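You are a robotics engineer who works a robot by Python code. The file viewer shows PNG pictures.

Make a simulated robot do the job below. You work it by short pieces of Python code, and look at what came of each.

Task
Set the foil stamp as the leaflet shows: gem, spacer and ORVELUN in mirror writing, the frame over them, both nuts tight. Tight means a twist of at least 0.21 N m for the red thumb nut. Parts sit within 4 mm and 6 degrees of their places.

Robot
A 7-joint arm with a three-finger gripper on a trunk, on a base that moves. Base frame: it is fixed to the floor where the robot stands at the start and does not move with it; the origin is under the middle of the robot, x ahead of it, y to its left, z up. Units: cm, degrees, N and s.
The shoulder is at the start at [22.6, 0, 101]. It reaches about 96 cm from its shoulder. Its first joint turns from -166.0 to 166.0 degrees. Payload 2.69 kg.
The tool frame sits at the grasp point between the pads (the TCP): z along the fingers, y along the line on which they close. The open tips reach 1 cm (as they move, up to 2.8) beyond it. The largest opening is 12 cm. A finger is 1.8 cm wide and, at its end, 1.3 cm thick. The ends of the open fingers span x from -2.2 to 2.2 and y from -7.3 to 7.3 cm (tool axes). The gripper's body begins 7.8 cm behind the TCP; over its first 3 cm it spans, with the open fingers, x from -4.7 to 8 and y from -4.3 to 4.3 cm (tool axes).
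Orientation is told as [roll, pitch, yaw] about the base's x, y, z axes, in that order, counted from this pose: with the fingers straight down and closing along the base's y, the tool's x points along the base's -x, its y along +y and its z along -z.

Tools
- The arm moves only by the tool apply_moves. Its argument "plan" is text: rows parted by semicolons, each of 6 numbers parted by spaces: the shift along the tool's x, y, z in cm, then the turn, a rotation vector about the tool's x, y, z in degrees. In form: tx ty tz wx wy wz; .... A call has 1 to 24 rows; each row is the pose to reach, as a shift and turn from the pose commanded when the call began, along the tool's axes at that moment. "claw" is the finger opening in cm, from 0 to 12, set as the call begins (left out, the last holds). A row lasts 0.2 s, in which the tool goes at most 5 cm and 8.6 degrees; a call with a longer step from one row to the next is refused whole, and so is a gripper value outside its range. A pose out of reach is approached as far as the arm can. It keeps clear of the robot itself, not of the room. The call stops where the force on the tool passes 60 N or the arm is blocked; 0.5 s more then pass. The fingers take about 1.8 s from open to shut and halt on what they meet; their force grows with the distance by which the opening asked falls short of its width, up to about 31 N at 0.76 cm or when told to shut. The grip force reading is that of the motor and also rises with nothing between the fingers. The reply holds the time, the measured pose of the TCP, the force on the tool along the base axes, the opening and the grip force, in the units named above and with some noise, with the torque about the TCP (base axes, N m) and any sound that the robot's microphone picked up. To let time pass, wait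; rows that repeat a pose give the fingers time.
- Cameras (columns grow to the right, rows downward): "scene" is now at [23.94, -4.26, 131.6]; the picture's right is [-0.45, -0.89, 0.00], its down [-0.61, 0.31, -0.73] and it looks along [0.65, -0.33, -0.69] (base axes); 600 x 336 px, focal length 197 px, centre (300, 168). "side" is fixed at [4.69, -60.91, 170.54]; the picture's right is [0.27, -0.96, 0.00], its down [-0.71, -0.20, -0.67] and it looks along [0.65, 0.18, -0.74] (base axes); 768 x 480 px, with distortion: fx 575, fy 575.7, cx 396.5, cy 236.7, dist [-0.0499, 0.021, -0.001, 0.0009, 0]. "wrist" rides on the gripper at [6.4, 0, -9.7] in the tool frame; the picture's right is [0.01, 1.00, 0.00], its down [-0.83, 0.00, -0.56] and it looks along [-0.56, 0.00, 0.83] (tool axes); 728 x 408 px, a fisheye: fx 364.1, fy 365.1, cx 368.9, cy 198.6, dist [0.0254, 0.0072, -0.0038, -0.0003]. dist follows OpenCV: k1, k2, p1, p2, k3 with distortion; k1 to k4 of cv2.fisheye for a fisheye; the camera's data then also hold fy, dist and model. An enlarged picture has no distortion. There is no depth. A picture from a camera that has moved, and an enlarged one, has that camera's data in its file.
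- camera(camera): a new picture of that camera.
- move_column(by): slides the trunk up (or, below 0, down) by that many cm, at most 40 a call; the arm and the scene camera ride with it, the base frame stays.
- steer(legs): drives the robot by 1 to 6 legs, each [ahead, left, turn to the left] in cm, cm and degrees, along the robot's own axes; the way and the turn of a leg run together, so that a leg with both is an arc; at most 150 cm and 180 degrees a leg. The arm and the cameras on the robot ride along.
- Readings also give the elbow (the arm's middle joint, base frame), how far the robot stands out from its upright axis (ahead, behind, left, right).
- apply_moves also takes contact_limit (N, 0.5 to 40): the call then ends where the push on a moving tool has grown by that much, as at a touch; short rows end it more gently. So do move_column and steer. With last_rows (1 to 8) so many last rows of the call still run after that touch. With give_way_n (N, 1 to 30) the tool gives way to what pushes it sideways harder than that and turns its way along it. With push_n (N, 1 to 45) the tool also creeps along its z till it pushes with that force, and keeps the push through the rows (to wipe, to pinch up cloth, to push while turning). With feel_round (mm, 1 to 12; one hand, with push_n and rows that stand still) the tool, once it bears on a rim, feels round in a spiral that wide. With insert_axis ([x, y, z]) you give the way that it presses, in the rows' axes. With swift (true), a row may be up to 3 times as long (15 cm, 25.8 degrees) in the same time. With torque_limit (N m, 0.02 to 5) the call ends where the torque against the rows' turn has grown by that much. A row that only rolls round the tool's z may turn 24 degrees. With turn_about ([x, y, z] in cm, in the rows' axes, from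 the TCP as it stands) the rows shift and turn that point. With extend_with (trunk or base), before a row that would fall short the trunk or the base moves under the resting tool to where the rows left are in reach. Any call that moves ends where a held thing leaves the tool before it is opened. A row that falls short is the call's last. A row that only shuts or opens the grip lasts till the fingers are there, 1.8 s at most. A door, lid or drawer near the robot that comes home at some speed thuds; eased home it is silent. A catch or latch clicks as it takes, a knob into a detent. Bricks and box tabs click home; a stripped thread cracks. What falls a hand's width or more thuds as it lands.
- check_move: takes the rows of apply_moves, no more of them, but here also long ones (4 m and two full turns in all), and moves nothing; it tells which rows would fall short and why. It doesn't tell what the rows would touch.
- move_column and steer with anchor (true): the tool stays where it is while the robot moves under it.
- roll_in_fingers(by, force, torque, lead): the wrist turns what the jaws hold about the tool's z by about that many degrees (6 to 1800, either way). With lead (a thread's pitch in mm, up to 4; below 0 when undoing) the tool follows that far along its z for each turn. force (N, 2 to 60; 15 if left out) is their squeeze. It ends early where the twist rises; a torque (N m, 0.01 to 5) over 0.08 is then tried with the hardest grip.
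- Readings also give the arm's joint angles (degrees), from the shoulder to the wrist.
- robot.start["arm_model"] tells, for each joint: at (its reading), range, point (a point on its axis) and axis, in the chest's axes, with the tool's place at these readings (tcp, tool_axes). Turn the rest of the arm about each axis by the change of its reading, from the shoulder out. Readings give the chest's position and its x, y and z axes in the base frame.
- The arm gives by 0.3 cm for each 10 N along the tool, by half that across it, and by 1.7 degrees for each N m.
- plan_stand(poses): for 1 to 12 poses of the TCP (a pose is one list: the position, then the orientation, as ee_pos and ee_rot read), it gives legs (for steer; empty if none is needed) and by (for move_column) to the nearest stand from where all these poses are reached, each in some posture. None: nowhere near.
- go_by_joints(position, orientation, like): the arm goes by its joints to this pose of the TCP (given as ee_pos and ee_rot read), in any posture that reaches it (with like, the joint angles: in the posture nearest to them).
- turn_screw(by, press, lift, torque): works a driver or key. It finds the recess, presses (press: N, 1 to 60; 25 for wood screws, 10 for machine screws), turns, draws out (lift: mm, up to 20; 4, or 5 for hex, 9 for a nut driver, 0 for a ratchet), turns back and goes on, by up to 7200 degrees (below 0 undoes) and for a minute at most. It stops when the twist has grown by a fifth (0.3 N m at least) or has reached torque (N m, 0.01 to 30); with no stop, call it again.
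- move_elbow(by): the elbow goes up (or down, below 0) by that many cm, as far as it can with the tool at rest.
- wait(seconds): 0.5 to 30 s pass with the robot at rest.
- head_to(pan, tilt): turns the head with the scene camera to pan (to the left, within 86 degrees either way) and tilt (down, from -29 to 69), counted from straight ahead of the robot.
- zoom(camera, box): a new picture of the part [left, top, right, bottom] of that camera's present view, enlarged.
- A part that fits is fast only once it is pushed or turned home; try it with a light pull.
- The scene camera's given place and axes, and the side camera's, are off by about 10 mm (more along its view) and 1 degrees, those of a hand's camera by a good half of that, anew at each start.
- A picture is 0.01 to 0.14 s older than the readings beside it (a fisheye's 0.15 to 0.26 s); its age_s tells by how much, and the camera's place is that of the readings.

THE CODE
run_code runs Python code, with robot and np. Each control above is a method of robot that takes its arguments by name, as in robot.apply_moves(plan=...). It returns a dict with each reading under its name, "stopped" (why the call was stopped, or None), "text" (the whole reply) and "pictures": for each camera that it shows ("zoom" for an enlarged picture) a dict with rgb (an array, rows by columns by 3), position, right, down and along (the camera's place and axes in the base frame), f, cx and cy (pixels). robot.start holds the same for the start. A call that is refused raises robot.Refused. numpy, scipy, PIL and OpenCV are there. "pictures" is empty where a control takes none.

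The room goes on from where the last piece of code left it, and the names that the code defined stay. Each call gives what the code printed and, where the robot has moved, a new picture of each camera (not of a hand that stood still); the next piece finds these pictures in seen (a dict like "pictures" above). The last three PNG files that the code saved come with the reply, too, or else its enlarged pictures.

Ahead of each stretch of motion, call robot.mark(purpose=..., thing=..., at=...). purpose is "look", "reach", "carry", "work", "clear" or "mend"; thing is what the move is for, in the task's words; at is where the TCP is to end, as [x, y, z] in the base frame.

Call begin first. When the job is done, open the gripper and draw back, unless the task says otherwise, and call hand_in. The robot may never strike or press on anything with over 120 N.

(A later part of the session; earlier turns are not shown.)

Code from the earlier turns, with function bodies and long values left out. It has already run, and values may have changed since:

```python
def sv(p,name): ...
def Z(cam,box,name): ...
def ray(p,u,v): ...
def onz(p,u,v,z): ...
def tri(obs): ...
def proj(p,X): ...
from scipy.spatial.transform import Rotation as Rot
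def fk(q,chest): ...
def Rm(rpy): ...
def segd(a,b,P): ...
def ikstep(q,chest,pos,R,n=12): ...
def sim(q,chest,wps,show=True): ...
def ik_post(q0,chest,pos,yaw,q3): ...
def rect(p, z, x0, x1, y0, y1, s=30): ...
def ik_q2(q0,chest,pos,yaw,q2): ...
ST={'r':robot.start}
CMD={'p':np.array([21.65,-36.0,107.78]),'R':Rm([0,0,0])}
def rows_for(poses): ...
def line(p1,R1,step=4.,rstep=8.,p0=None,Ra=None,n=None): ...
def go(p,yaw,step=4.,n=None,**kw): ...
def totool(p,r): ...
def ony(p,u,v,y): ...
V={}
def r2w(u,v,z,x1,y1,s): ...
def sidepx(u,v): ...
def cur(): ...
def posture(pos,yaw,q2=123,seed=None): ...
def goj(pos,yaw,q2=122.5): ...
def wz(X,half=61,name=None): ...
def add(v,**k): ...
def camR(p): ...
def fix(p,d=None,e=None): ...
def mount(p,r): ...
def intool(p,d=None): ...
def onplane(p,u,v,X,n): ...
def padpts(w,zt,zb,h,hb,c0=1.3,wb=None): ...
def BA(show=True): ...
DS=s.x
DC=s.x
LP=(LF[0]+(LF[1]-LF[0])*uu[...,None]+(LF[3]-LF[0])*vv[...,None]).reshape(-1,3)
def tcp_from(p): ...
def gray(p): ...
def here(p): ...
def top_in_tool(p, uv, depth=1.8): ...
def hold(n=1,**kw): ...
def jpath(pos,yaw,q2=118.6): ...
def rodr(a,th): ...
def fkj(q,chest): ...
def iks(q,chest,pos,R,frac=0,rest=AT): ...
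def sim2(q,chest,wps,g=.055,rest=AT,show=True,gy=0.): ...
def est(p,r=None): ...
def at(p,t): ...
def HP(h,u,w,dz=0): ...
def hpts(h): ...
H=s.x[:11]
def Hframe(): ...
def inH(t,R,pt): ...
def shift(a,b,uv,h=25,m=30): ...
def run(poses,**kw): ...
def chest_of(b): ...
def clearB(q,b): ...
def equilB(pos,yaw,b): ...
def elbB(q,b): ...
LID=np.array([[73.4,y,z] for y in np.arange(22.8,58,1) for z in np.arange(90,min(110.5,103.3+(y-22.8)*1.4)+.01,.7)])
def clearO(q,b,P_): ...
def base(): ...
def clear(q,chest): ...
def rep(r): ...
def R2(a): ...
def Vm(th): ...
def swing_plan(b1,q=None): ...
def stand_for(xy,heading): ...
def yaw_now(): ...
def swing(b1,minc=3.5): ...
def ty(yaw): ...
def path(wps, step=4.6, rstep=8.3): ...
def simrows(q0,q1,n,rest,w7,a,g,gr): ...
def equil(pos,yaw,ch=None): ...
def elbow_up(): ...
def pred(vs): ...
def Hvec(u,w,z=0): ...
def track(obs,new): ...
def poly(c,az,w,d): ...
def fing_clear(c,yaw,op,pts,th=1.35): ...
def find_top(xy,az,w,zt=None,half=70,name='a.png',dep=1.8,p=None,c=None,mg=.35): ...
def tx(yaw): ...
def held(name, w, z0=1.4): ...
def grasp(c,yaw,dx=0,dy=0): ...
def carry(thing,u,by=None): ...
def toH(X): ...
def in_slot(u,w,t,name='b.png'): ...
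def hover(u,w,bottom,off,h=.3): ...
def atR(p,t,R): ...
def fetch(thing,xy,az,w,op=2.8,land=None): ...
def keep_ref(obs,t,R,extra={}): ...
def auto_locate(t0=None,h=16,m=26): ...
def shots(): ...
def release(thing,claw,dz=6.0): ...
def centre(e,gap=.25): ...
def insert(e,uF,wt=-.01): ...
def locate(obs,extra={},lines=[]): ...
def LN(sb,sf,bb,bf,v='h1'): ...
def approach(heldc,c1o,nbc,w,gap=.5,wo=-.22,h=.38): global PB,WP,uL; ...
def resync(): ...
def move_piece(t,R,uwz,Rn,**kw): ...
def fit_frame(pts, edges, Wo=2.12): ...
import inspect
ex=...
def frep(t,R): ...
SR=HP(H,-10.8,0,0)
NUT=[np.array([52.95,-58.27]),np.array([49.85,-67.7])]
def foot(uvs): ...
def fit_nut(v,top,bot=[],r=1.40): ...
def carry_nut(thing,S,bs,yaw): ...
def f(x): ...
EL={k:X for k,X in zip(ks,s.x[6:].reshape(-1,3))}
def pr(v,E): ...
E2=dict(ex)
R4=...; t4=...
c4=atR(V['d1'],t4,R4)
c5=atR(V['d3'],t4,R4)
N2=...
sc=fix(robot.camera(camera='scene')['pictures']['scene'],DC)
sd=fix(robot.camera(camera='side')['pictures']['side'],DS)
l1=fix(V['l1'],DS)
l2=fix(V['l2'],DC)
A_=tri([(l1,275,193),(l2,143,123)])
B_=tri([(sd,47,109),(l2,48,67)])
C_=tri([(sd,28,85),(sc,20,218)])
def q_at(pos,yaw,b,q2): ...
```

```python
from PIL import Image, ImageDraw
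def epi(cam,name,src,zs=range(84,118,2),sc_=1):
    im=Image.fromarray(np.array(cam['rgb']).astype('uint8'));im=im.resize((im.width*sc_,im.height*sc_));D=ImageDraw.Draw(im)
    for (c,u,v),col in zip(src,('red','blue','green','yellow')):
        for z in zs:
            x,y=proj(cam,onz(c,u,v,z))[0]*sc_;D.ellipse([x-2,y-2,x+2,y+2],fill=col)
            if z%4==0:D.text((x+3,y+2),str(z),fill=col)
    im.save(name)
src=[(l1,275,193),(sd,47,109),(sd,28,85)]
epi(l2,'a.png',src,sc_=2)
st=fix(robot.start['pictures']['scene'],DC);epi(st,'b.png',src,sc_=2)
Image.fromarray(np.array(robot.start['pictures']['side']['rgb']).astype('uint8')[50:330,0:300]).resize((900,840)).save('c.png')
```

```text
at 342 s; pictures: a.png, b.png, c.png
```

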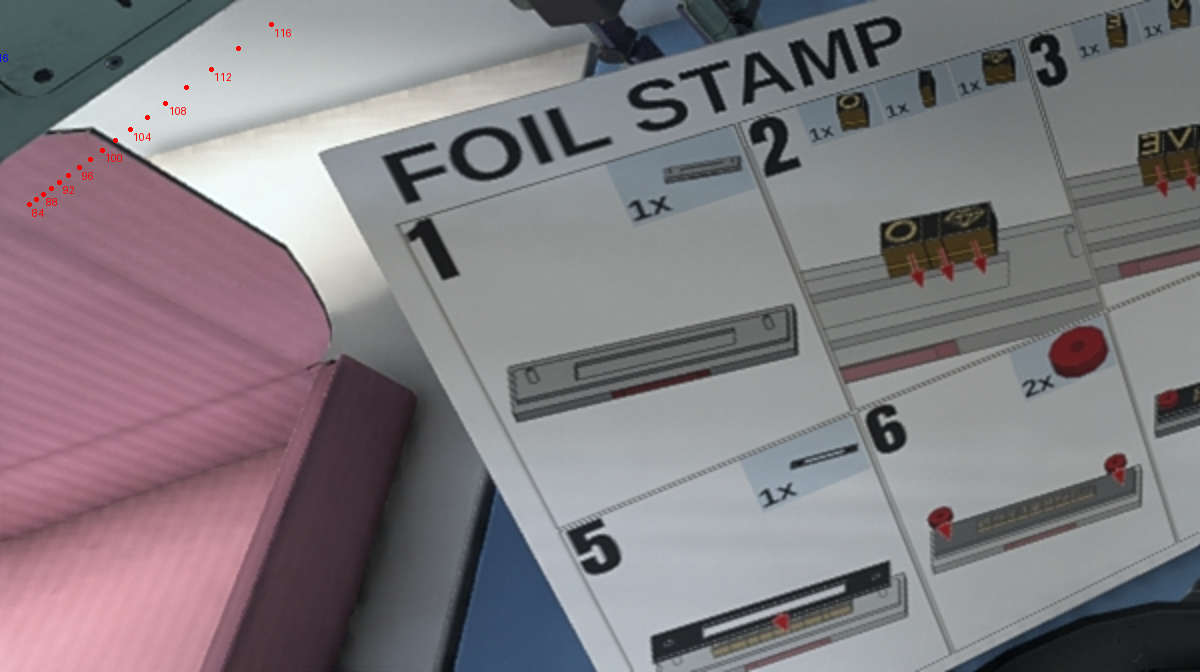

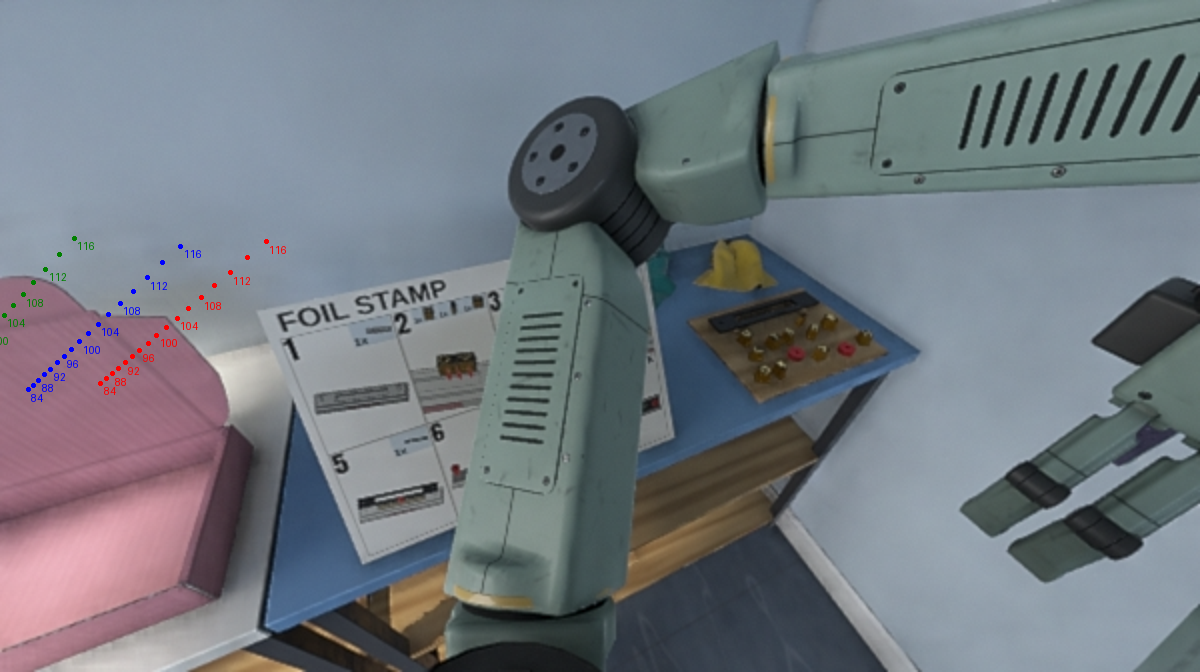

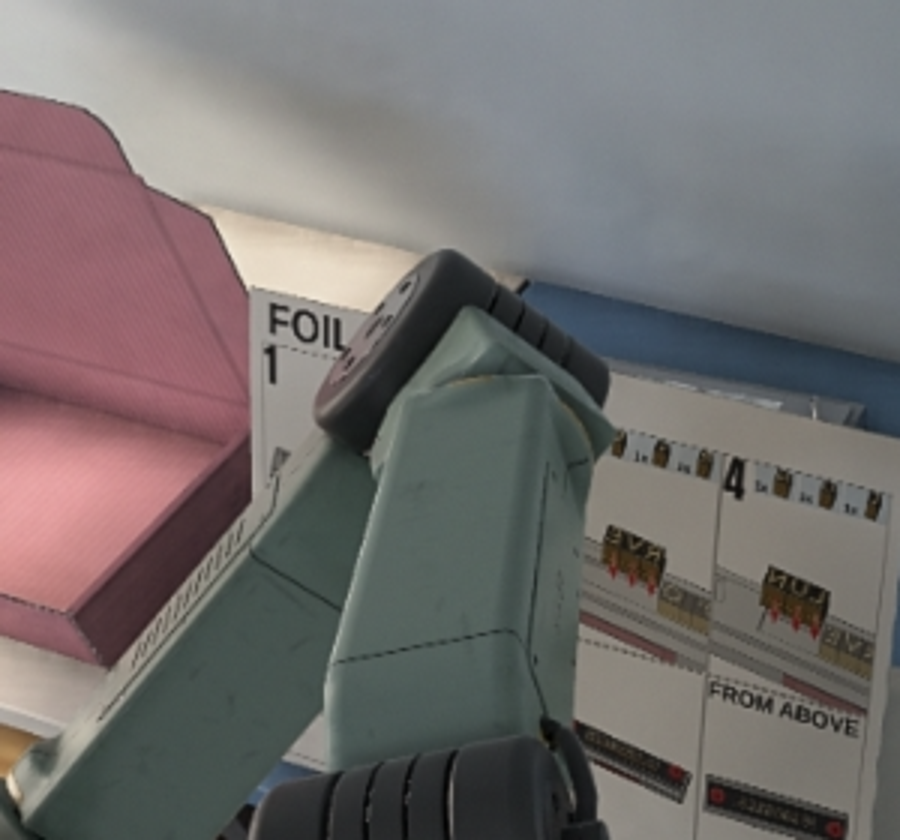

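```python
A_=tri([(sd,70.5,122),(l2,47,65),(st,83,158.5)]);B_=tri([(sd,47,110),(st,45,157)]);C_=tri([(sd,29,86),(st,17,139)]);D_=tri([(l2,143,123),(st,112,194)]);E_=tri([(l2,168,180),(st,115,213)])
print(A_,B_,C_,D_,E_,sep='\n')
A_,B_,C_,D_=[x[0] for x in (A_,B_,C_,D_)]
C2=np.r_[B_[:2]*.7+C_[:2]*.3,C_[2]-1]
LID0=LID
LID2=np.concatenate([np.linspace(a,b,25) for a,b in((D_,A_),(A_,C2),(C2,C_),(C_,C_+[0,25,0]))])
for hd in(0,-7):
  for bx in(10,11,12):
    print('hd',hd,'x',bx)
    for q2 in(98,104):
        row=[]
        for by in range(8,29,4):
            b=np.array([bx,by,hd],float);q=q_at([*SR[:2],86.7],150,b,q2);row.append('%4.1f/%4.1f/%4.1f'%(clearB(q,b).min(),clearO(q,b,LID2).min(),clearO(q,b,LID0).min()))
        print('    ',q2,'  '.join(row))
print(list(range(8,29,4)))
```

```text
(array([ 73.606,  23.311, 103.774]), [0.53, 0.3, 0.26])
(array([ 73.853,  28.04 , 105.526]), [0.56, 0.56])
(array([ 73.565,  28.917, 110.563]), [0.21, 0.21])
(array([76.238, 25.866, 91.28 ]), [0.72, 0.72])
(array([72.917, 26.466, 86.748]), [0.07, 0.07])
hd 0 x 10
     98  0.4/ 2.4/ 2.1   1.2/ 1.4/ 1.1   1.7/ 0.7/ 0.4   2.0/ 0.5/ 0.1   1.8/ 0.6/ 0.3   1.1/ 1.3/ 1.0
     104  1.0/ 4.6/ 4.0   1.7/ 3.6/ 3.0   2.2/ 2.9/ 2.3   2.3/ 2.6/ 2.0   2.1/ 2.7/ 2.2   1.4/ 3.4/ 2.9
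hd 0 x 11
     98  0.9/ 1.6/ 1.3   1.7/ 0.5/ 0.1   2.5/-0.2/-0.6   2.9/-0.5/-0.9   2.8/-0.4/-0.8   2.2/ 0.2/-0.2
     104  1.6/ 3.7/ 3.2   2.2/ 2.7/ 2.1   2.9/ 2.0/ 1.4   3.1/ 1.7/ 1.1   3.0/ 1.8/ 1.1   2.4/ 2.3/ 1.7
hd 0 x 12
     98  0.9/ 0.7/ 0.4   1.8/-0.3/-0.8   2.7/-1.1/-1.5   3.6/-1.4/-1.9   3.7/-1.4/-1.9   3.2/-0.9/-1.3
     104  1.6/ 2.9/ 2.3   2.3/ 1.9/ 1.3   3.1/ 1.2/ 0.6   3.8/ 0.9/ 0.2   3.9/ 0.9/ 0.2   3.4/ 1.3/ 0.7
hd -7 x 10
     98 -0.4/ 3.5/ 3.2   0.5/ 2.2/ 1.9   1.2/ 1.3/ 1.0   1.7/ 0.8/ 0.4   1.8/ 0.6/ 0.3   1.5/ 0.9/ 0.6
     104  0.4/ 5.6/ 5.1   1.2/ 4.3/ 3.8   1.8/ 3.5/ 2.9   2.1/ 2.9/ 2.3   2.2/ 2.8/ 2.2   1.8/ 3.1/ 2.5
hd -7 x 11
     98  0.2/ 2.6/ 2.3   1.1/ 1.3/ 1.0   1.9/ 0.4/ 0.0   2.6/-0.2/-0.6   2.7/-0.4/-0.8   2.5/-0.1/-0.5
     104  1.0/ 4.8/ 4.2   1.8/ 3.5/ 2.9   2.4/ 2.6/ 2.0   2.9/ 2.0/ 1.4   3.0/ 1.8/ 1.2   2.7/ 2.0/ 1.4
hd -7 x 12
     98  0.4/ 1.8/ 1.5   1.2/ 0.5/ 0.1   2.1/-0.5/-0.9   3.0/-1.1/-1.5   3.6/-1.3/-1.8   3.4/-1.1/-1.6
     104  1.2/ 4.0/ 3.4   1.8/ 2.7/ 2.1   2.5/ 1.8/ 1.2   3.3/ 1.2/ 0.6   3.9/ 1.0/ 0.3   3.6/ 1.1/ 0.5
[8, 12, 16, 20, 24, 28]
at 342 s; pictures: none, as the robot has not moved
```

```python
q=ST['r']['joint angles'];c_,Rz_=chest_of(base());p_=c_+fk(q,np.zeros(3))[2]@Rz_.T;a_,b_=p_[4],p_[5];ax_=(b_-a_)/np.linalg.norm(b_-a_);print(p_.round(1))
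l3=fix(V['l3'],DS)
for nm,cam,uvs in(('side low',l3,[(108,423),(220,385),(330,345),(420,310)]),('side top',l3,[(25,288),(180,238),(340,188)]),('scene low',sc,[(2,228),(40,199),(80,166)]),('scene top',sc,[(2,170),(30,153),(60,136)])):
    for uv in uvs:
        X=onz(cam,*uv,100);d=X-cam['position'];d/=np.linalg.norm(d);n=np.cross(d,ax_);n/=np.linalg.norm(n);s=(cam['position']-a_)@n
        k=np.linalg.lstsq(np.c_[ax_,-d],cam['position']-a_,rcond=None)[0][0];print(nm,'along %.0f'%k,'r %.2f'%abs(s),(n*np.sign(s)).round(2))
def sw(b0,b1,q,rel):
    th=b1[2]-b0[2];leg=np.linalg.solve(Vm(th),R2(-b0[2])@(b1[:2]-b0[:2]))
    bs=[np.r_[b0[:2]+R2(b0[2])@Vm(th*s)@leg*s,b0[2]+th*s] for s in np.linspace(0,1,21)]
    T=np.array([b[:2]+R2(b[2])@rel for b in bs]);print('  leg',leg.round(1),th,'clr',np.min([clearB(q,b) for b in bs],0).round(1),'lid %.1f'%np.min([clearO(q,b,LID) for b in bs]),'maxx %.1f'%T[:,0].max(),'bmax %.1f'%max(b[0] for b in bs),T[::4].round(0).tolist())
b0=base();rel0=R2(-b0[2])@(CMD['p'][:2]-b0[:2])
for b1,hd in(([-2,-14,-40],-18),([-5,-16,-38],-15),([-7,-18,-35],-12),([-5,-17,-42],-22)):
    b1=np.array(b1,float);b2=np.r_[np.array([33.5,12])-22.6*R2(hd)[:,0],hd];rel=R2(-hd)@(SR[:2]-b2[:2]);e=b1[:2]+R2(b1[2])@rel;land=b1[:2]+R2(b1[2])@rel0
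    print(b1,b2,'carry',e,'eq',[clearB(equilB([*xy,z],125,b1),b1).min().round(1) for xy,z in((land,91.7),(NUT[1],84.2),(e,91.8))])
    sw(b0,b1,q_at([*CMD['p'][:2],91.8],166,b0,122),rel0);sw(b1,b2,q_at([*e,91.8],120,b1,121),rel)
```

```text
[[ 33.8  -7.6 113.4]
 [ 33.8  -7.6 103.4]
 [ 38.1   1.9 106.4]
 [ 51.2  22.6 113.2]
 [ 63.1  20.8 113. ]
 [ 85.2  10.5 110.4]
 [ 85.3  10.5 103.4]]
side low along 0 r 3.53 [-0.3  -0.43 -0.85]
side low along 6 r 3.71 [-0.3  -0.43 -0.85]
side low along 13 r 3.76 [-0.3  -0.43 -0.85]
side low along 19 r 3.69 [-0.3  -0.43 -0.85]
side top along 0 r 4.08 [0.28 0.37 0.89]
side top along 8 r 4.10 [0.28 0.37 0.89]
side top along 18 r 4.04 [0.28 0.38 0.88]
scene low along 3 r 3.17 [-0.29 -0.42 -0.86]
scene low along 8 r 2.92 [-0.29 -0.41 -0.86]
scene low along 16 r 2.26 [-0.29 -0.4  -0.87]
scene top along 9 r 2.58 [0.25 0.31 0.92]
scene top along 13 r 2.91 [0.25 0.31 0.92]
scene top along 18 r 3.19 [0.25 0.3  0.92]
[ -2. -14. -40.] [ 12.006  18.984 -18.   ] carry [ 55.605 -69.497] eq [np.float64(1.6), np.float64(4.0), np.float64(6.5)]
  leg [-10.6 -10.8] -40.1 clr [13.5 12.   5.5  4.5] lid 9.0 maxx 85.6 bmax 11.4 [[86.0, 11.0], [85.0, -2.0], [83.0, -14.0], [79.0, -26.0], [74.0, -37.0], [67.0, -48.0]]
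  leg [-3.8 35.9] 22.0 clr [6.7 6.4 6.5 6.5] lid 10.3 maxx 86.2 bmax 12.0 [[56.0, -69.0], [63.0, -59.0], [71.0, -48.0], [77.0, -36.0], [82.0, -23.0], [86.0, -11.0]]
[ -5. -16. -38.] [ 11.67   17.849 -15.   ] carry [ 52.38  -71.581] eq [np.float64(3.2), np.float64(6.1), np.float64(9.3)]
  leg [-13.  -13.5] -38.1 clr [14.1 12.6  5.2  3. ] lid 9.0 maxx 85.5 bmax 11.4 [[86.0, 11.0], [85.0, -2.0], [82.0, -14.0], [78.0, -26.0], [72.0, -37.0], [65.0, -47.0]]
  leg [-0.2 38. ] 23.0 clr [6.7 6.4 6.3 6. ] lid 10.3 maxx 86.2 bmax 11.7 [[52.0, -72.0], [61.0, -61.0], [69.0, -49.0], [76.0, -37.0], [81.0, -24.0], [86.0, -11.0]]
[ -7. -18. -35.] [ 11.394  16.699 -12.   ] carry [ 51.084 -72.63 ] eq [np.float64(3.7), np.float64(7.2), np.float64(10.8)]
  leg [-14.6 -15.7] -35.1 clr [14.5 13.   4.9  1.6] lid 9.0 maxx 85.5 bmax 11.4 [[86.0, 11.0], [84.0, -1.0], [81.0, -13.0], [77.0, -25.0], [71.0, -36.0], [64.0, -46.0]]
  leg [ 3.1 39.4] 23.0 clr [6.7 6.4 6.2 5.8] lid 10.3 maxx 86.2 bmax 11.4 [[51.0, -73.0], [60.0, -61.0], [68.0, -50.0], [75.0, -37.0], [81.0, -24.0], [86.0, -11.0]]
[ -5. -17. -42.] [ 12.546  20.466 -22.   ] carry [ 53.493 -71.661] eq [np.float64(5.5), np.float64(7.0), np.float64(10.0)]
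  leg [-12.2 -15. ] -42.1 clr [13.7 12.2  5.5  4.3] lid 9.0 maxx 85.6 bmax 11.4 [[86.0, 11.0], [85.0, -3.0], [82.0, -17.0], [77.0, -30.0], [71.0, -42.0], [62.0, -53.0]]
  leg [-5.  41.3] 20.0 clr [6.7 6.5 6.2 5.9] lid 10.3 maxx 86.2 bmax 12.5 [[53.0, -72.0], [62.0, -60.0], [69.0, -49.0], [76.0, -37.0], [81.0, -24.0], [86.0, -11.0]]
at 342 s; pictures: none, as the robot has not moved
```

```python
p=CMD['p'].copy();robot.mark(purpose='clear',thing='first red thumb nut',at=[float(p[0]),float(p[1]),91.8])
run([(p+[0,0,2.0],CMD['R']),(np.r_[p[:2],91.8],Rm([0,0,164]))]);assert not ST['r']['stopped']
elbow_up()
V['e1']=Z('wrist',[280,0,480,200],'b.png');V['e2']=Z('wrist',[420,0,680,200],'c.png')
robot.mark(purpose='reach',thing='second red thumb nut',at=[49.85,-67.7,84.3])
r=swing(np.array([-4,-16,-40.5]))
Z('wrist',[164,0,564,400],'a.png');
```

```text
t 343.3 stop None pos [85.79, 10.91, 91.96] rot [0.3, -0.2, 163.9] F [-0.9, -0.3, -0.5] M [0.0, 0.0, -0.03] gap 3.93 0.0
   q [-65.1, 109.6, 91.8, 88.9, 70.0, 88.8, -6.8] base [11.37 -7.6   0.1 ] leaflet [12.4 11.4  5.9 12.8] lid 7.3
t 344.5 stop None pos [85.78, 10.93, 91.92] rot [0.3, -0.2, 163.9] F [-0.7, -0.1, -0.8] M [-0.02, 0.0, 0.03] gap 3.93 0.0
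   q [-62.4, 123.6, 107.8, 88.9, 54.5, 76.1, -0.2] base [11.36 -7.59  0.1 ] leaflet [15.  14.2  8.5 12.8] lid 9.2
leg [-11.756 -13.477] -40.6 clr [14.293 12.795  5.919  4.27 ] tcp [[85.5, 10.8], [84.9, -2.3], [82.4, -15.3], [78.0, -27.8], [72.0, -39.5], [64.3, -50.3]]
steer None
t 347.4 stop None pos [64.4, -50.82, 91.96] rot [0.4, -0.3, 123.0] F [-0.8, 0.6, -0.7] M [0.0, 0.01, 0.02] gap 3.93 0.0
   q [-62.4, 123.6, 107.7, 88.9, 54.6, 76.1, -0.3] base [ -3.98 -16.02 -40.5 ] leaflet [20.1 18.6 10.8 12.3] lid 50.8
at 347 s; pictures: scene, wrist, side, b.png, c.png, a.png
```

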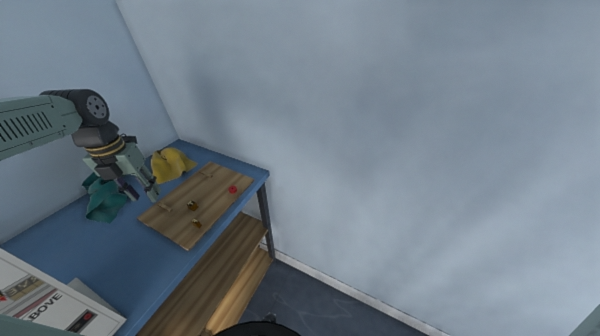

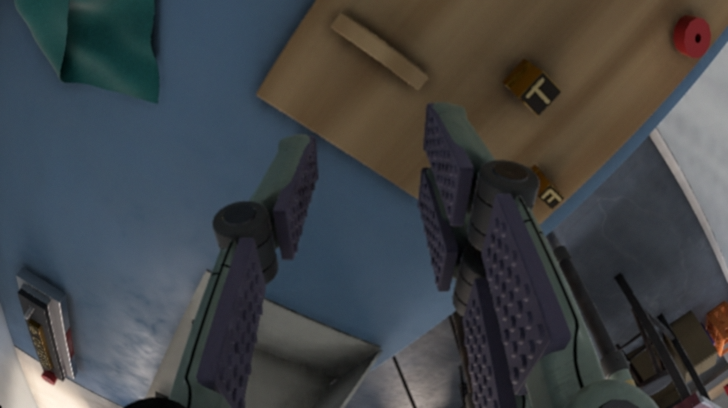

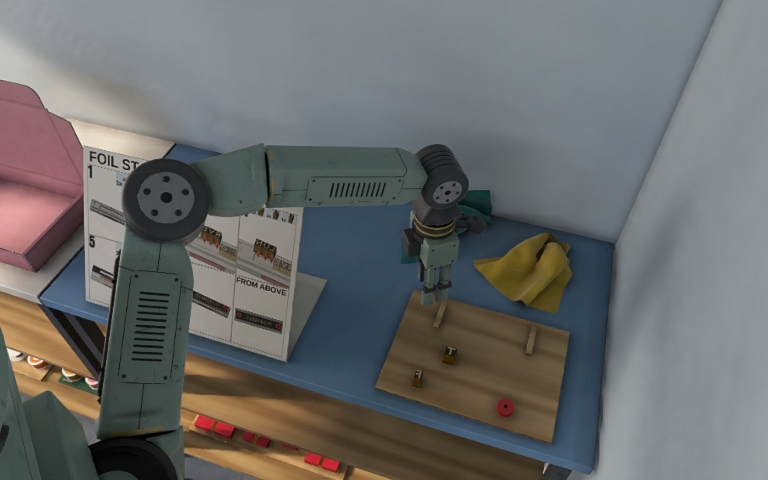

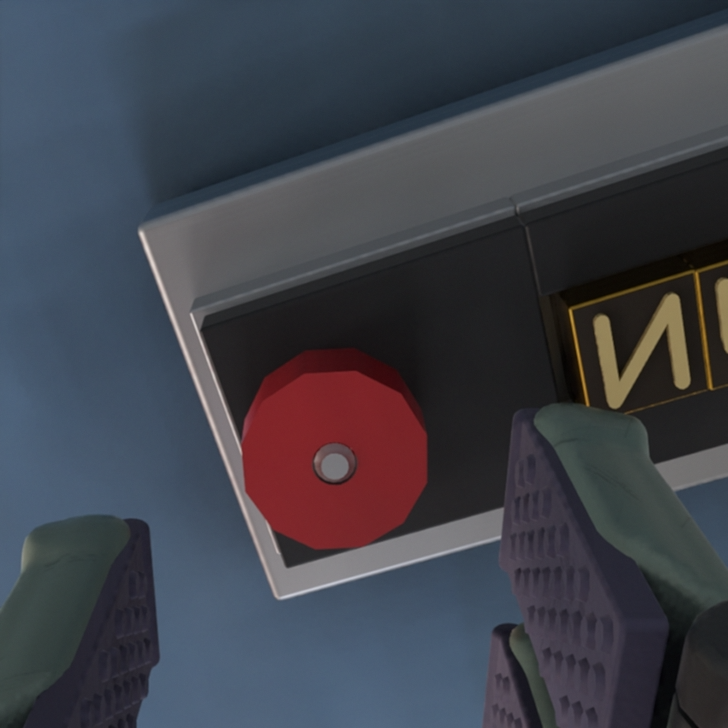

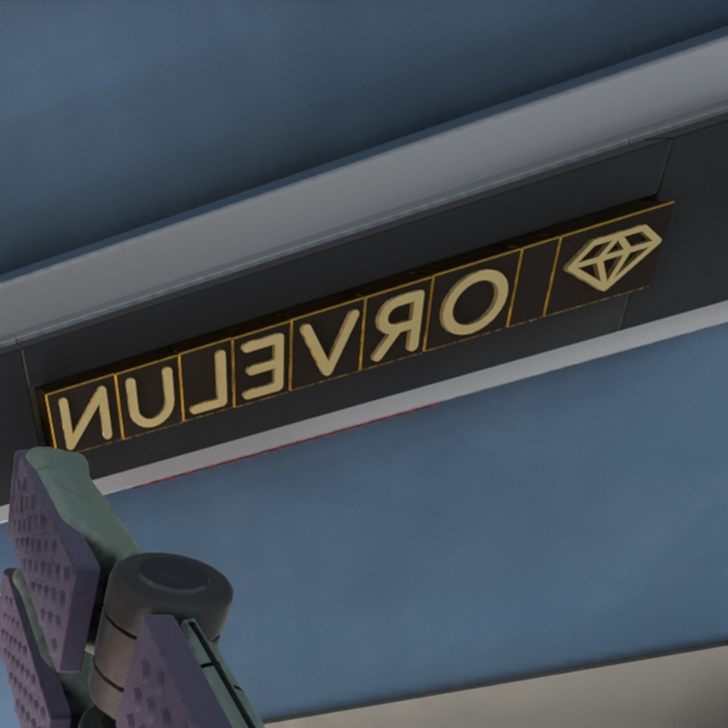

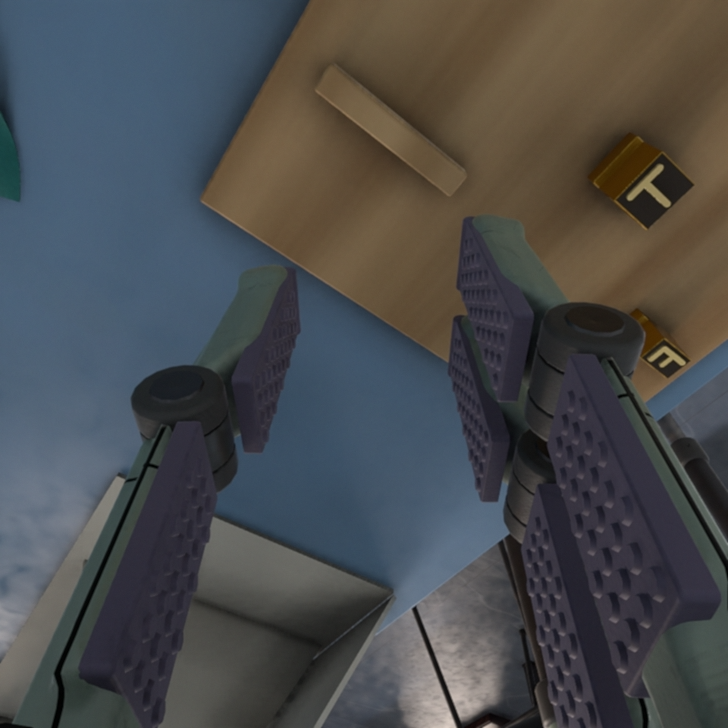

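```python
V['m1']=Z('wrist',[660,5,724,69],'a.png');Z('wrist',[20,330,84,394],'b.png');V['m2']=Z('side',[485,393,527,421],'c.png')
```

```text
at 347 s; pictures: a.png, b.png, c.png
```

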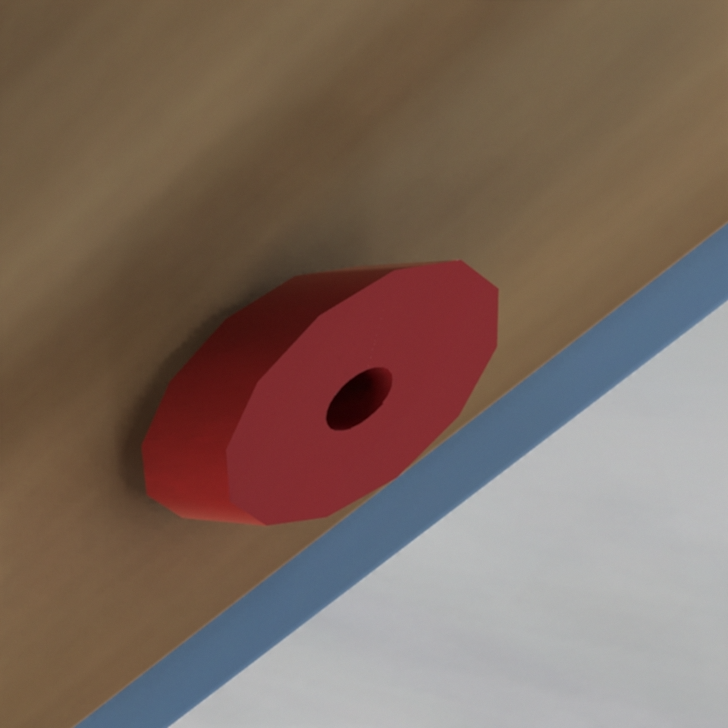

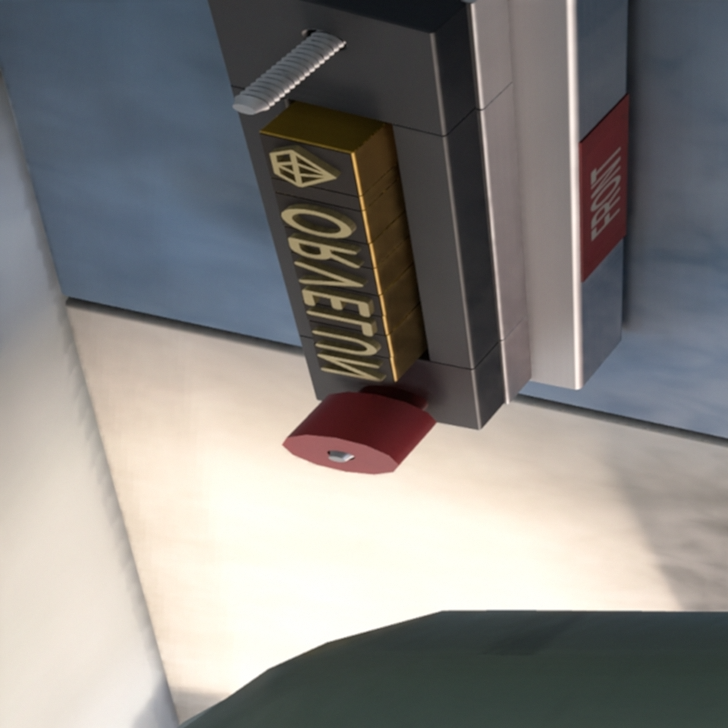

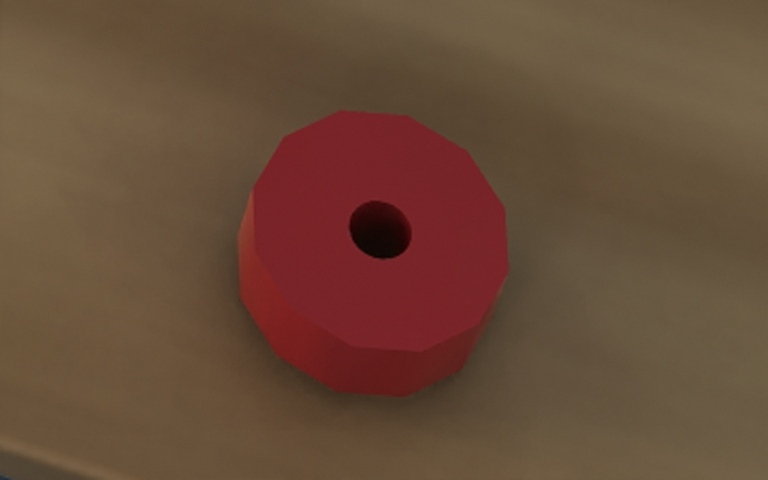

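```python
A=[]
for c,vv in((here(V['m1']),[(461,260),(499,289),(497,346),(459,417),(395,478),(327,516),(268,525),(232,503),(227,450),(258,383),(320,314),(395,269)]),(fix(V['m2'],DS),[(341,110),(409,116),(469,152),(505,209),(509,271),(479,322),(422,351),(352,346),(292,309),(256,251),(253,188),(284,136)])):
    P=np.array([onz(c,*uv,82.5) for uv in vv]);cc=P.mean(0);P=P-cc;a=np.degrees(np.angle(np.exp(12j*np.arctan2(P[:,1],P[:,0])).sum()))/12;A.append(a)
    print(cc,np.linalg.norm(P,axis=1).mean(),a)
y=A[0]+15;y+=30*round((128-y)/30);print('yaw',y)
NUT[1]=np.array([49.85,-67.7])
p=CMD['p'][:2];m=p+(NUT[1]-p)*.95
run(path([[*m,87.6,y],[*NUT[1],86.0,y]]));r=rep(robot.wait(seconds=0.5))
V['n2']=wz(np.r_[NUT[1],82.3],name='a.png')
```

```text
[ 49.678 -67.805  82.5  ] 1.416469585955993 -3.839039403906048
[ 49.806 -67.724  82.5  ] 1.4045192612998039 -3.9249785885663235
yaw 131.16096059609396
t 349.8 stop None pos [50.08, -67.71, 85.85] rot [-0.1, 0.3, 131.3] F [0.1, -0.6, -0.2] M [-0.02, -0.01, 0.0] gap 3.93 0.0
   q [-44.8, 107.1, 95.8, 98.5, 74.0, 82.0, -43.6] base [ -3.98 -16.02 -40.5 ] leaflet [11.1  9.6 13.8 30. ] lid 53.9
t 350.3 stop None pos [50.12, -67.69, 85.84] rot [-0.1, 0.3, 131.3] F [0.4, -0.5, -0.4] M [0.01, -0.01, -0.01] gap 3.93 0.0
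   q [-44.8, 107.1, 95.8, 98.4, 74.0, 82.0, -43.6] base [ -3.98 -16.02 -40.5 ] leaflet [11.1  9.6 13.8 30. ] lid 53.9
at 350 s; pictures: scene, wrist, side, a.png
```

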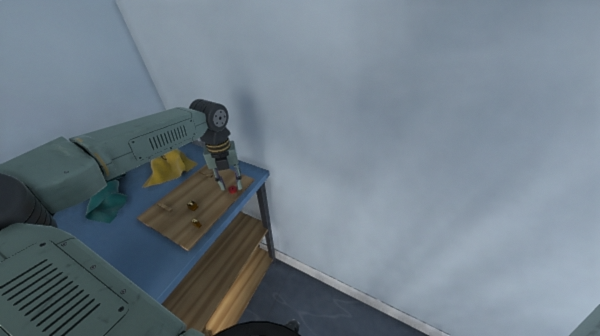

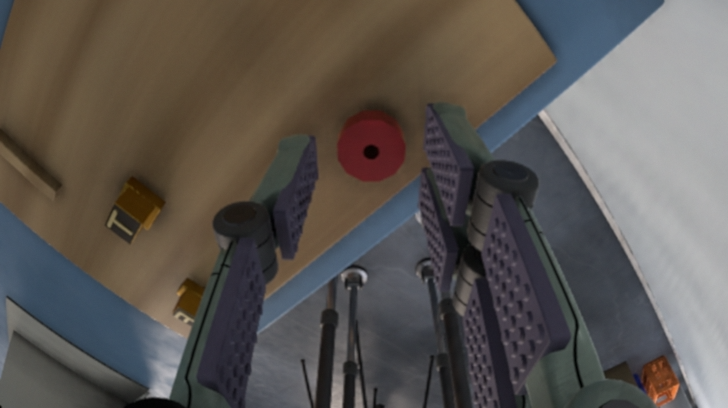

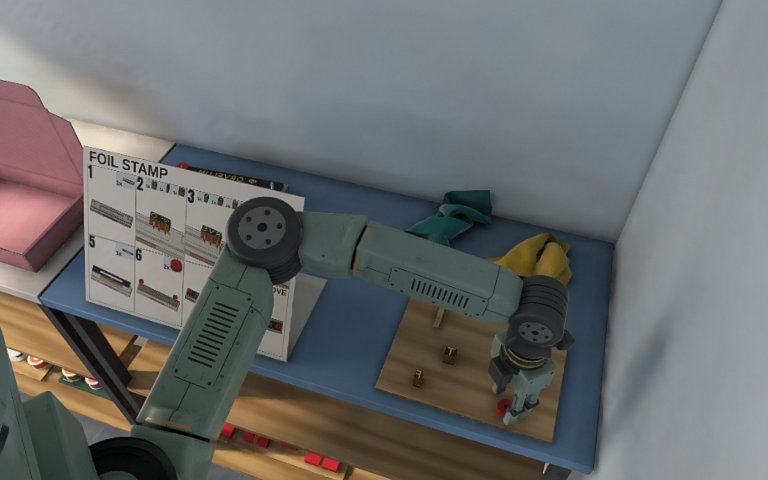

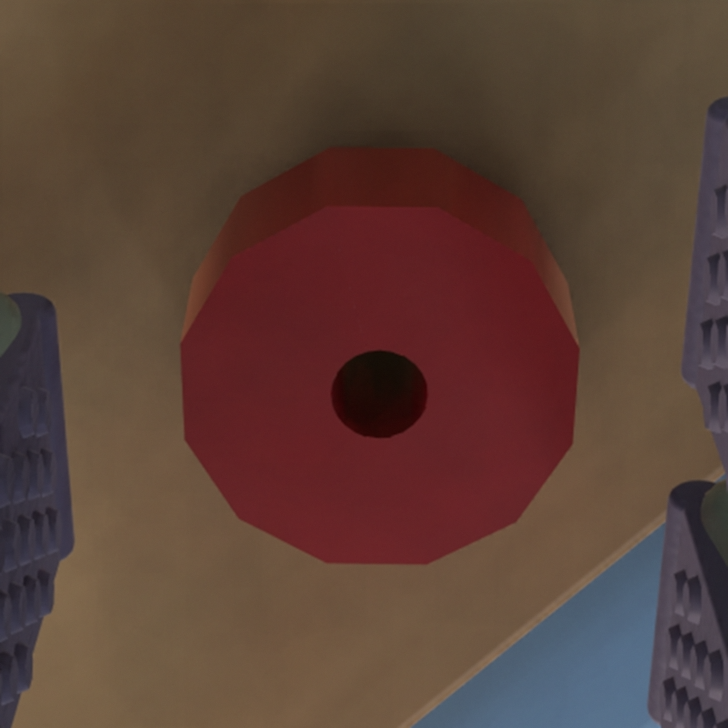

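```python
top=[(327,207),(438,208),(533,260),(580,348),(573,444),(517,521),(428,564),(327,563),(240,518),(186,439),(181,344),(231,257)]
c=here(V['n2']);P=np.array([onz(c,*uv,82.5) for uv in top]);rr=np.linalg.norm(P-P.mean(0),axis=1).mean()
X=c['position']+(P.mean(0)-c['position'])*1.4/rr;print(rr,X,CMD['p'])
g=X[:2]+[.07,0]-.05*ty(y);zt=X[2]+1.9
r=run([(np.r_[g,z],Rm([0,0,y])) for z in(85.65,zt)],contact_limit=4)
assert not r['stopped']
hold(1,claw=2.2);r=rep(robot.wait(seconds=0.5))
V['n3']=Z('wrist',[308,110,428,230],'a.png')
```

```text
1.4260006376681875 [ 49.724 -67.66   82.741] [ 49.85 -67.7   86.  ]
t 351.3 stop None pos [50.08, -67.61, 84.46] rot [-0.1, 0.3, 131.3] F [-1.0, -0.3, -0.1] M [0.0, 0.0, -0.02] gap 3.93 0.2
   q [-44.8, 106.2, 97.0, 99.1, 75.1, 80.8, -44.1] base [ -3.98 -16.02 -40.5 ] leaflet [10.6  9.1 13.4 29.8] lid 53.8
t 352.4 stop None pos [50.08, -67.62, 84.46] rot [-0.1, 0.3, 131.3] F [0.3, 0.1, 0.2] M [-0.02, 0.01, -0.02] gap 2.6 14.6
   q [-44.7, 106.2, 97.0, 99.0, 75.1, 80.8, -44.1] base [ -3.98 -16.02 -40.5 ] leaflet [10.6  9.1 13.5 29.9] lid 53.8
t 352.9 stop None pos [50.08, -67.62, 84.46] rot [-0.1, 0.3, 131.3] F [-1.0, -0.4, -0.6] M [0.0, -0.02, 0.05] gap 2.6 14.6
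   q [-44.7, 106.2, 97.0, 99.0, 75.1, 80.8, -44.1] base [ -3.98 -16.02 -40.5 ] leaflet [10.6  9.1 13.5 29.9] lid 53.8
at 353 s; pictures: scene, wrist, side, a.png
```

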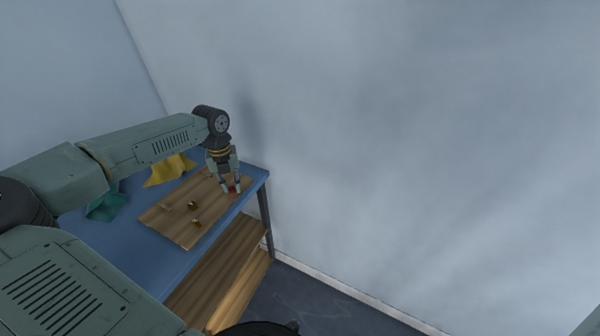

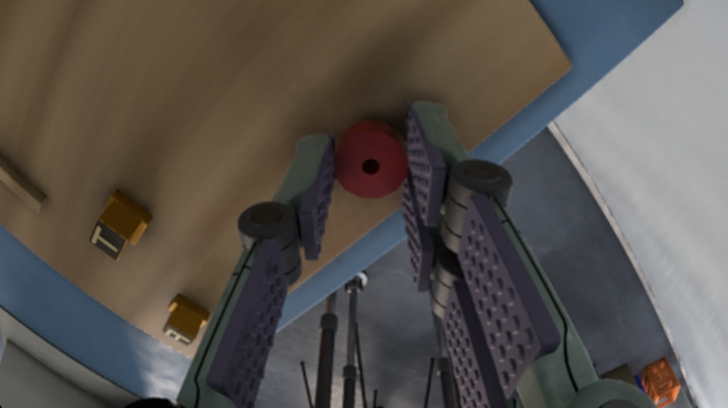

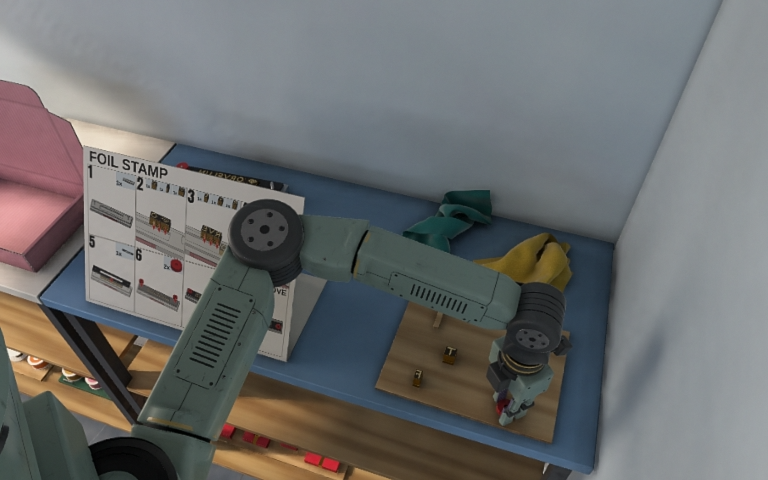

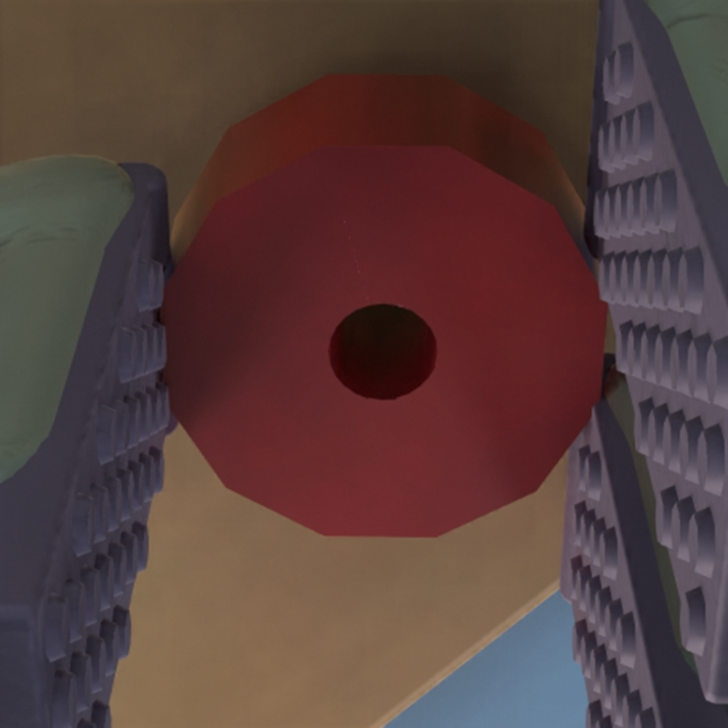

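```python
NX=fit_nut('n3',[(323,145),(450,146),(556,206),(608,303),(600,407),(538,490),(438,537),(327,536),(229,487),(167,402),(161,299),(216,202)],[(330,73),(447,75)])
BS=np.array([12.0,15.5,-15.]);print([ (q2,clearB(q,BS).min().round(1),clearO(q,BS,LID2).min().round(1)) for q2 in(98,102,106) for q in[q_at([*SR[:2],86.9],156,BS,q2)]])
def circ(cam,name,sc_=2):
    im=Image.fromarray(np.array(cam['rgb']).astype('uint8'));im=im.resize((im.width*sc_,im.height*sc_));D=ImageDraw.Draw(im)
    for a in range(0,360,6):
        for cen,rad,col in((BS,36,'red'),(base(),30.6,'yellow')):
            X=np.r_[cen[:2]+rad*R2(a)[:,0],0]
            if (X-cam['position'])@cam['along']<=0:continue
            x,y_=proj(cam,X)[0]*sc_;D.ellipse([x-2,y_-2,x+2,y_+2],fill=col)
    im.save(name)
circ(fix(robot.camera(camera='wrist')['pictures']['wrist']),'a.png');circ(fix(Z('wrist',[200,250,520,408],'b.png')),'b.png',1);circ(fix(robot.camera(camera='side')['pictures']['side'],DS),'c.png',1)
```

```text
nut [-0.024  0.048  1.875 -0.694 -0.051 14.835  1.122] rms 0.83
[(98, np.float64(1.2), np.float64(0.9)), (102, np.float64(1.6), np.float64(2.3)), (106, np.float64(2.2), np.float64(3.9))]
at 353 s; pictures: a.png, b.png, c.png
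```

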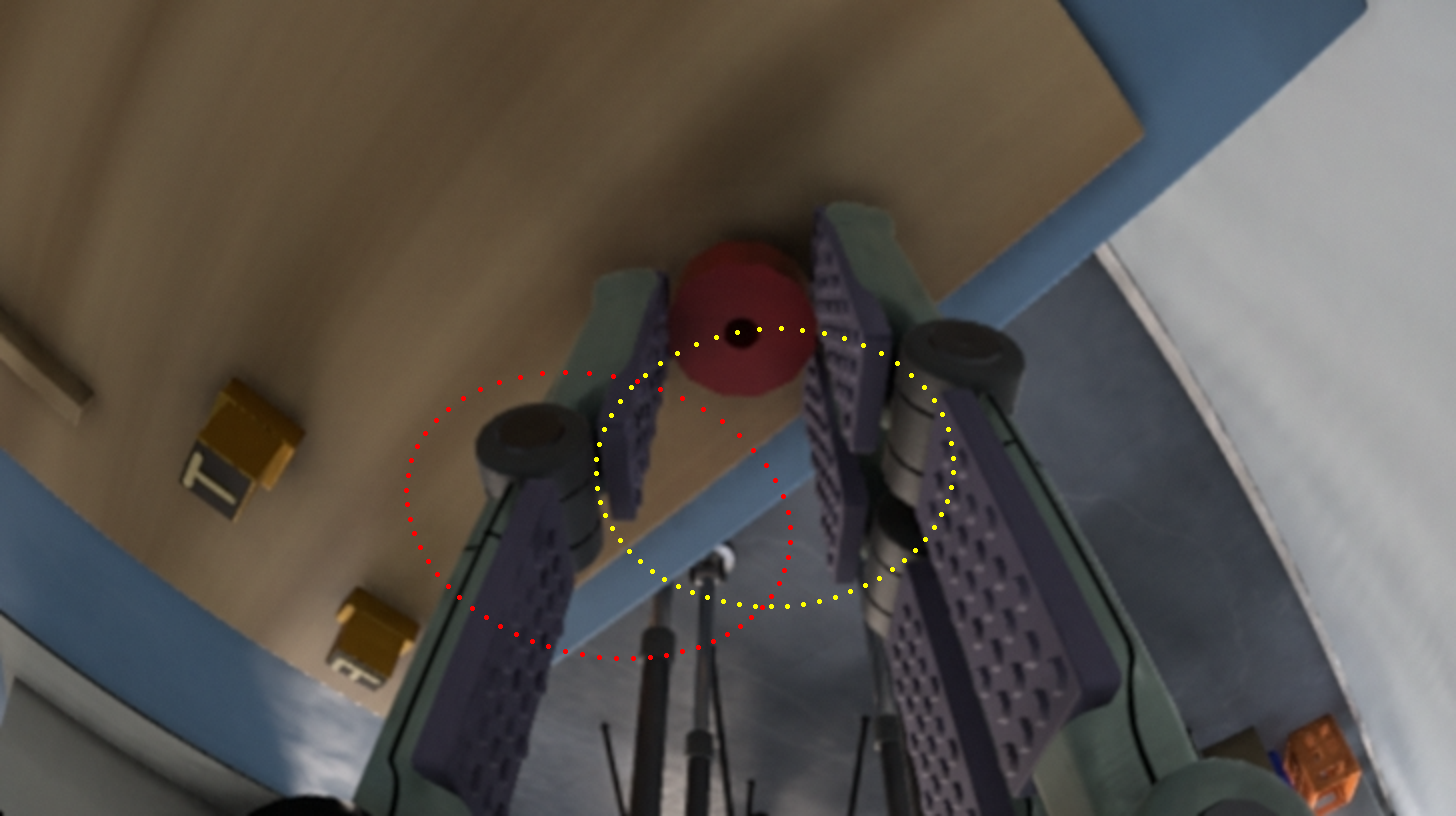

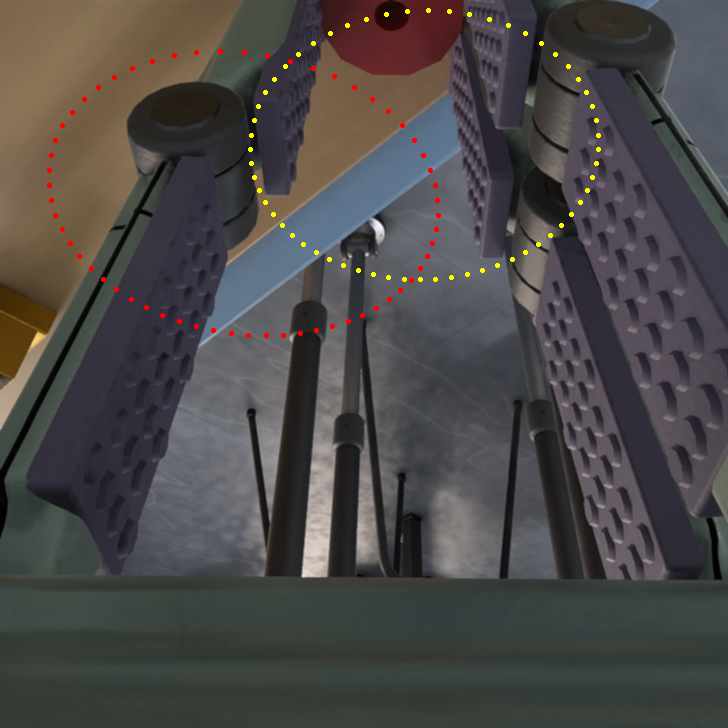

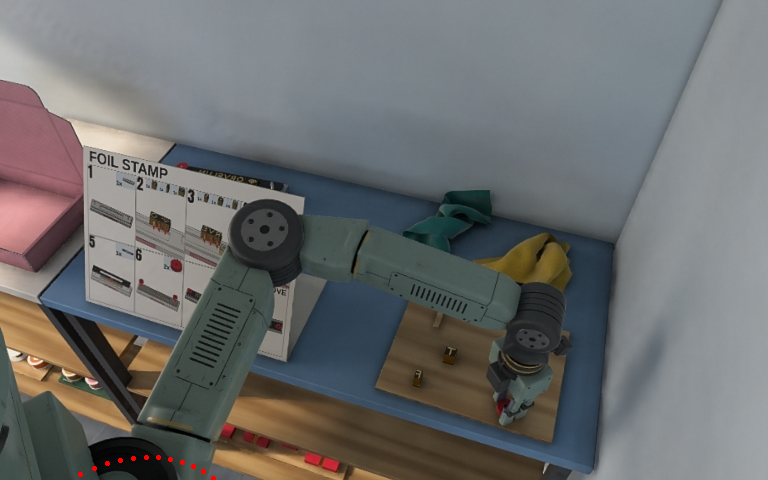

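```python
robot.mark(purpose='carry',thing='second red thumb nut',at=[float(SR[0]),float(SR[1]),87.4])
b=base();p=CMD['p'].copy();rel=R2(-BS[2])@(SR[:2]-BS[:2]);e=b[:2]+R2(b[2])@rel;print('carry point',e)
assert e[1]>-70.5
run(path([[p[0],p[1],86.6,y],[e[0],e[1],91.9,y]]));elbow_up()
circ(fix(robot.camera(camera='wrist')['pictures']['wrist']),'a.png')
print([k for k,v in V.items() if isinstance(v,dict) and 'rgb' in v and v['f']<700 and (np.array([10,48,0])-v['position'])@v['along']>0 and np.all(np.abs(proj(v,np.array([10,48,0.]))[0]-[v['cx'],v['cy']])<[v['cx'],v['cy']])])
swing_plan(stand_for(SR[:2],BS[2]))
```

```text
carry point [ 51.635 -71.789]
Traceback (most recent call last):
  File "code144", line 3, in <module>
    assert e[1]>-70.5
           ^^^^^^^^^^
AssertionError
at 353 s; pictures: none, as the robot has not moved
```

```python
BS=np.array([12.2,17.2,-18.5]);print([ (q2,clearB(q,BS).min().round(1),clearO(q,BS,LID2).min().round(1)) for q2 in(98,102,106) for q in[q_at([*SR[:2],86.9],153,BS,q2)]])
rel=R2(-BS[2])@(SR[:2]-BS[:2]);e=b[:2]+R2(b[2])@rel;print('carry point',e)
assert e[1]>-70.5
run(path([[p[0],p[1],86.6,y],[e[0],e[1],91.9,y]]));elbow_up()
circ(fix(robot.camera(camera='wrist')['pictures']['wrist']),'a.png')
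swing_plan(stand_for(SR[:2],BS[2]));
```

```text
[(98, np.float64(1.3), np.float64(1.0)), (102, np.float64(1.6), np.float64(2.4)), (106, np.float64(2.3), np.float64(4.0))]
carry point [ 54.113 -69.791]
t 354.0 stop None pos [54.11, -69.69, 91.62] rot [-0.2, 0.1, 131.3] F [0.0, -0.4, 0.3] M [0.01, 0.0, 0.01] gap 2.6 14.6
   q [-40.9, 109.6, 93.3, 85.6, 70.3, 88.3, -35.7] base [ -3.98 -16.02 -40.5 ] leaflet [12.8 11.3 15.8 31.7] lid 56.6
t 355.1 stop None pos [54.32, -69.76, 91.61] rot [-0.1, 0.1, 131.3] F [-0.1, -0.3, -0.2] M [0.0, 0.01, 0.02] gap 2.6 14.5
   q [-37.8, 122.9, 109.7, 85.6, 54.7, 76.0, -29.5] base [ -3.98 -16.02 -40.5 ] leaflet [19.3 17.8 20.4 31.7] lid 60.9
leg [-2.29  37.108] 22.0 clr [7.666 7.527 6.52  5.726] tcp [[54.1, -69.8], [62.3, -59.1], [69.7, -47.7], [76.1, -35.9], [81.6, -23.6], [86.2, -10.9]]
at 355 s; pictures: scene, wrist, side, a.png
```

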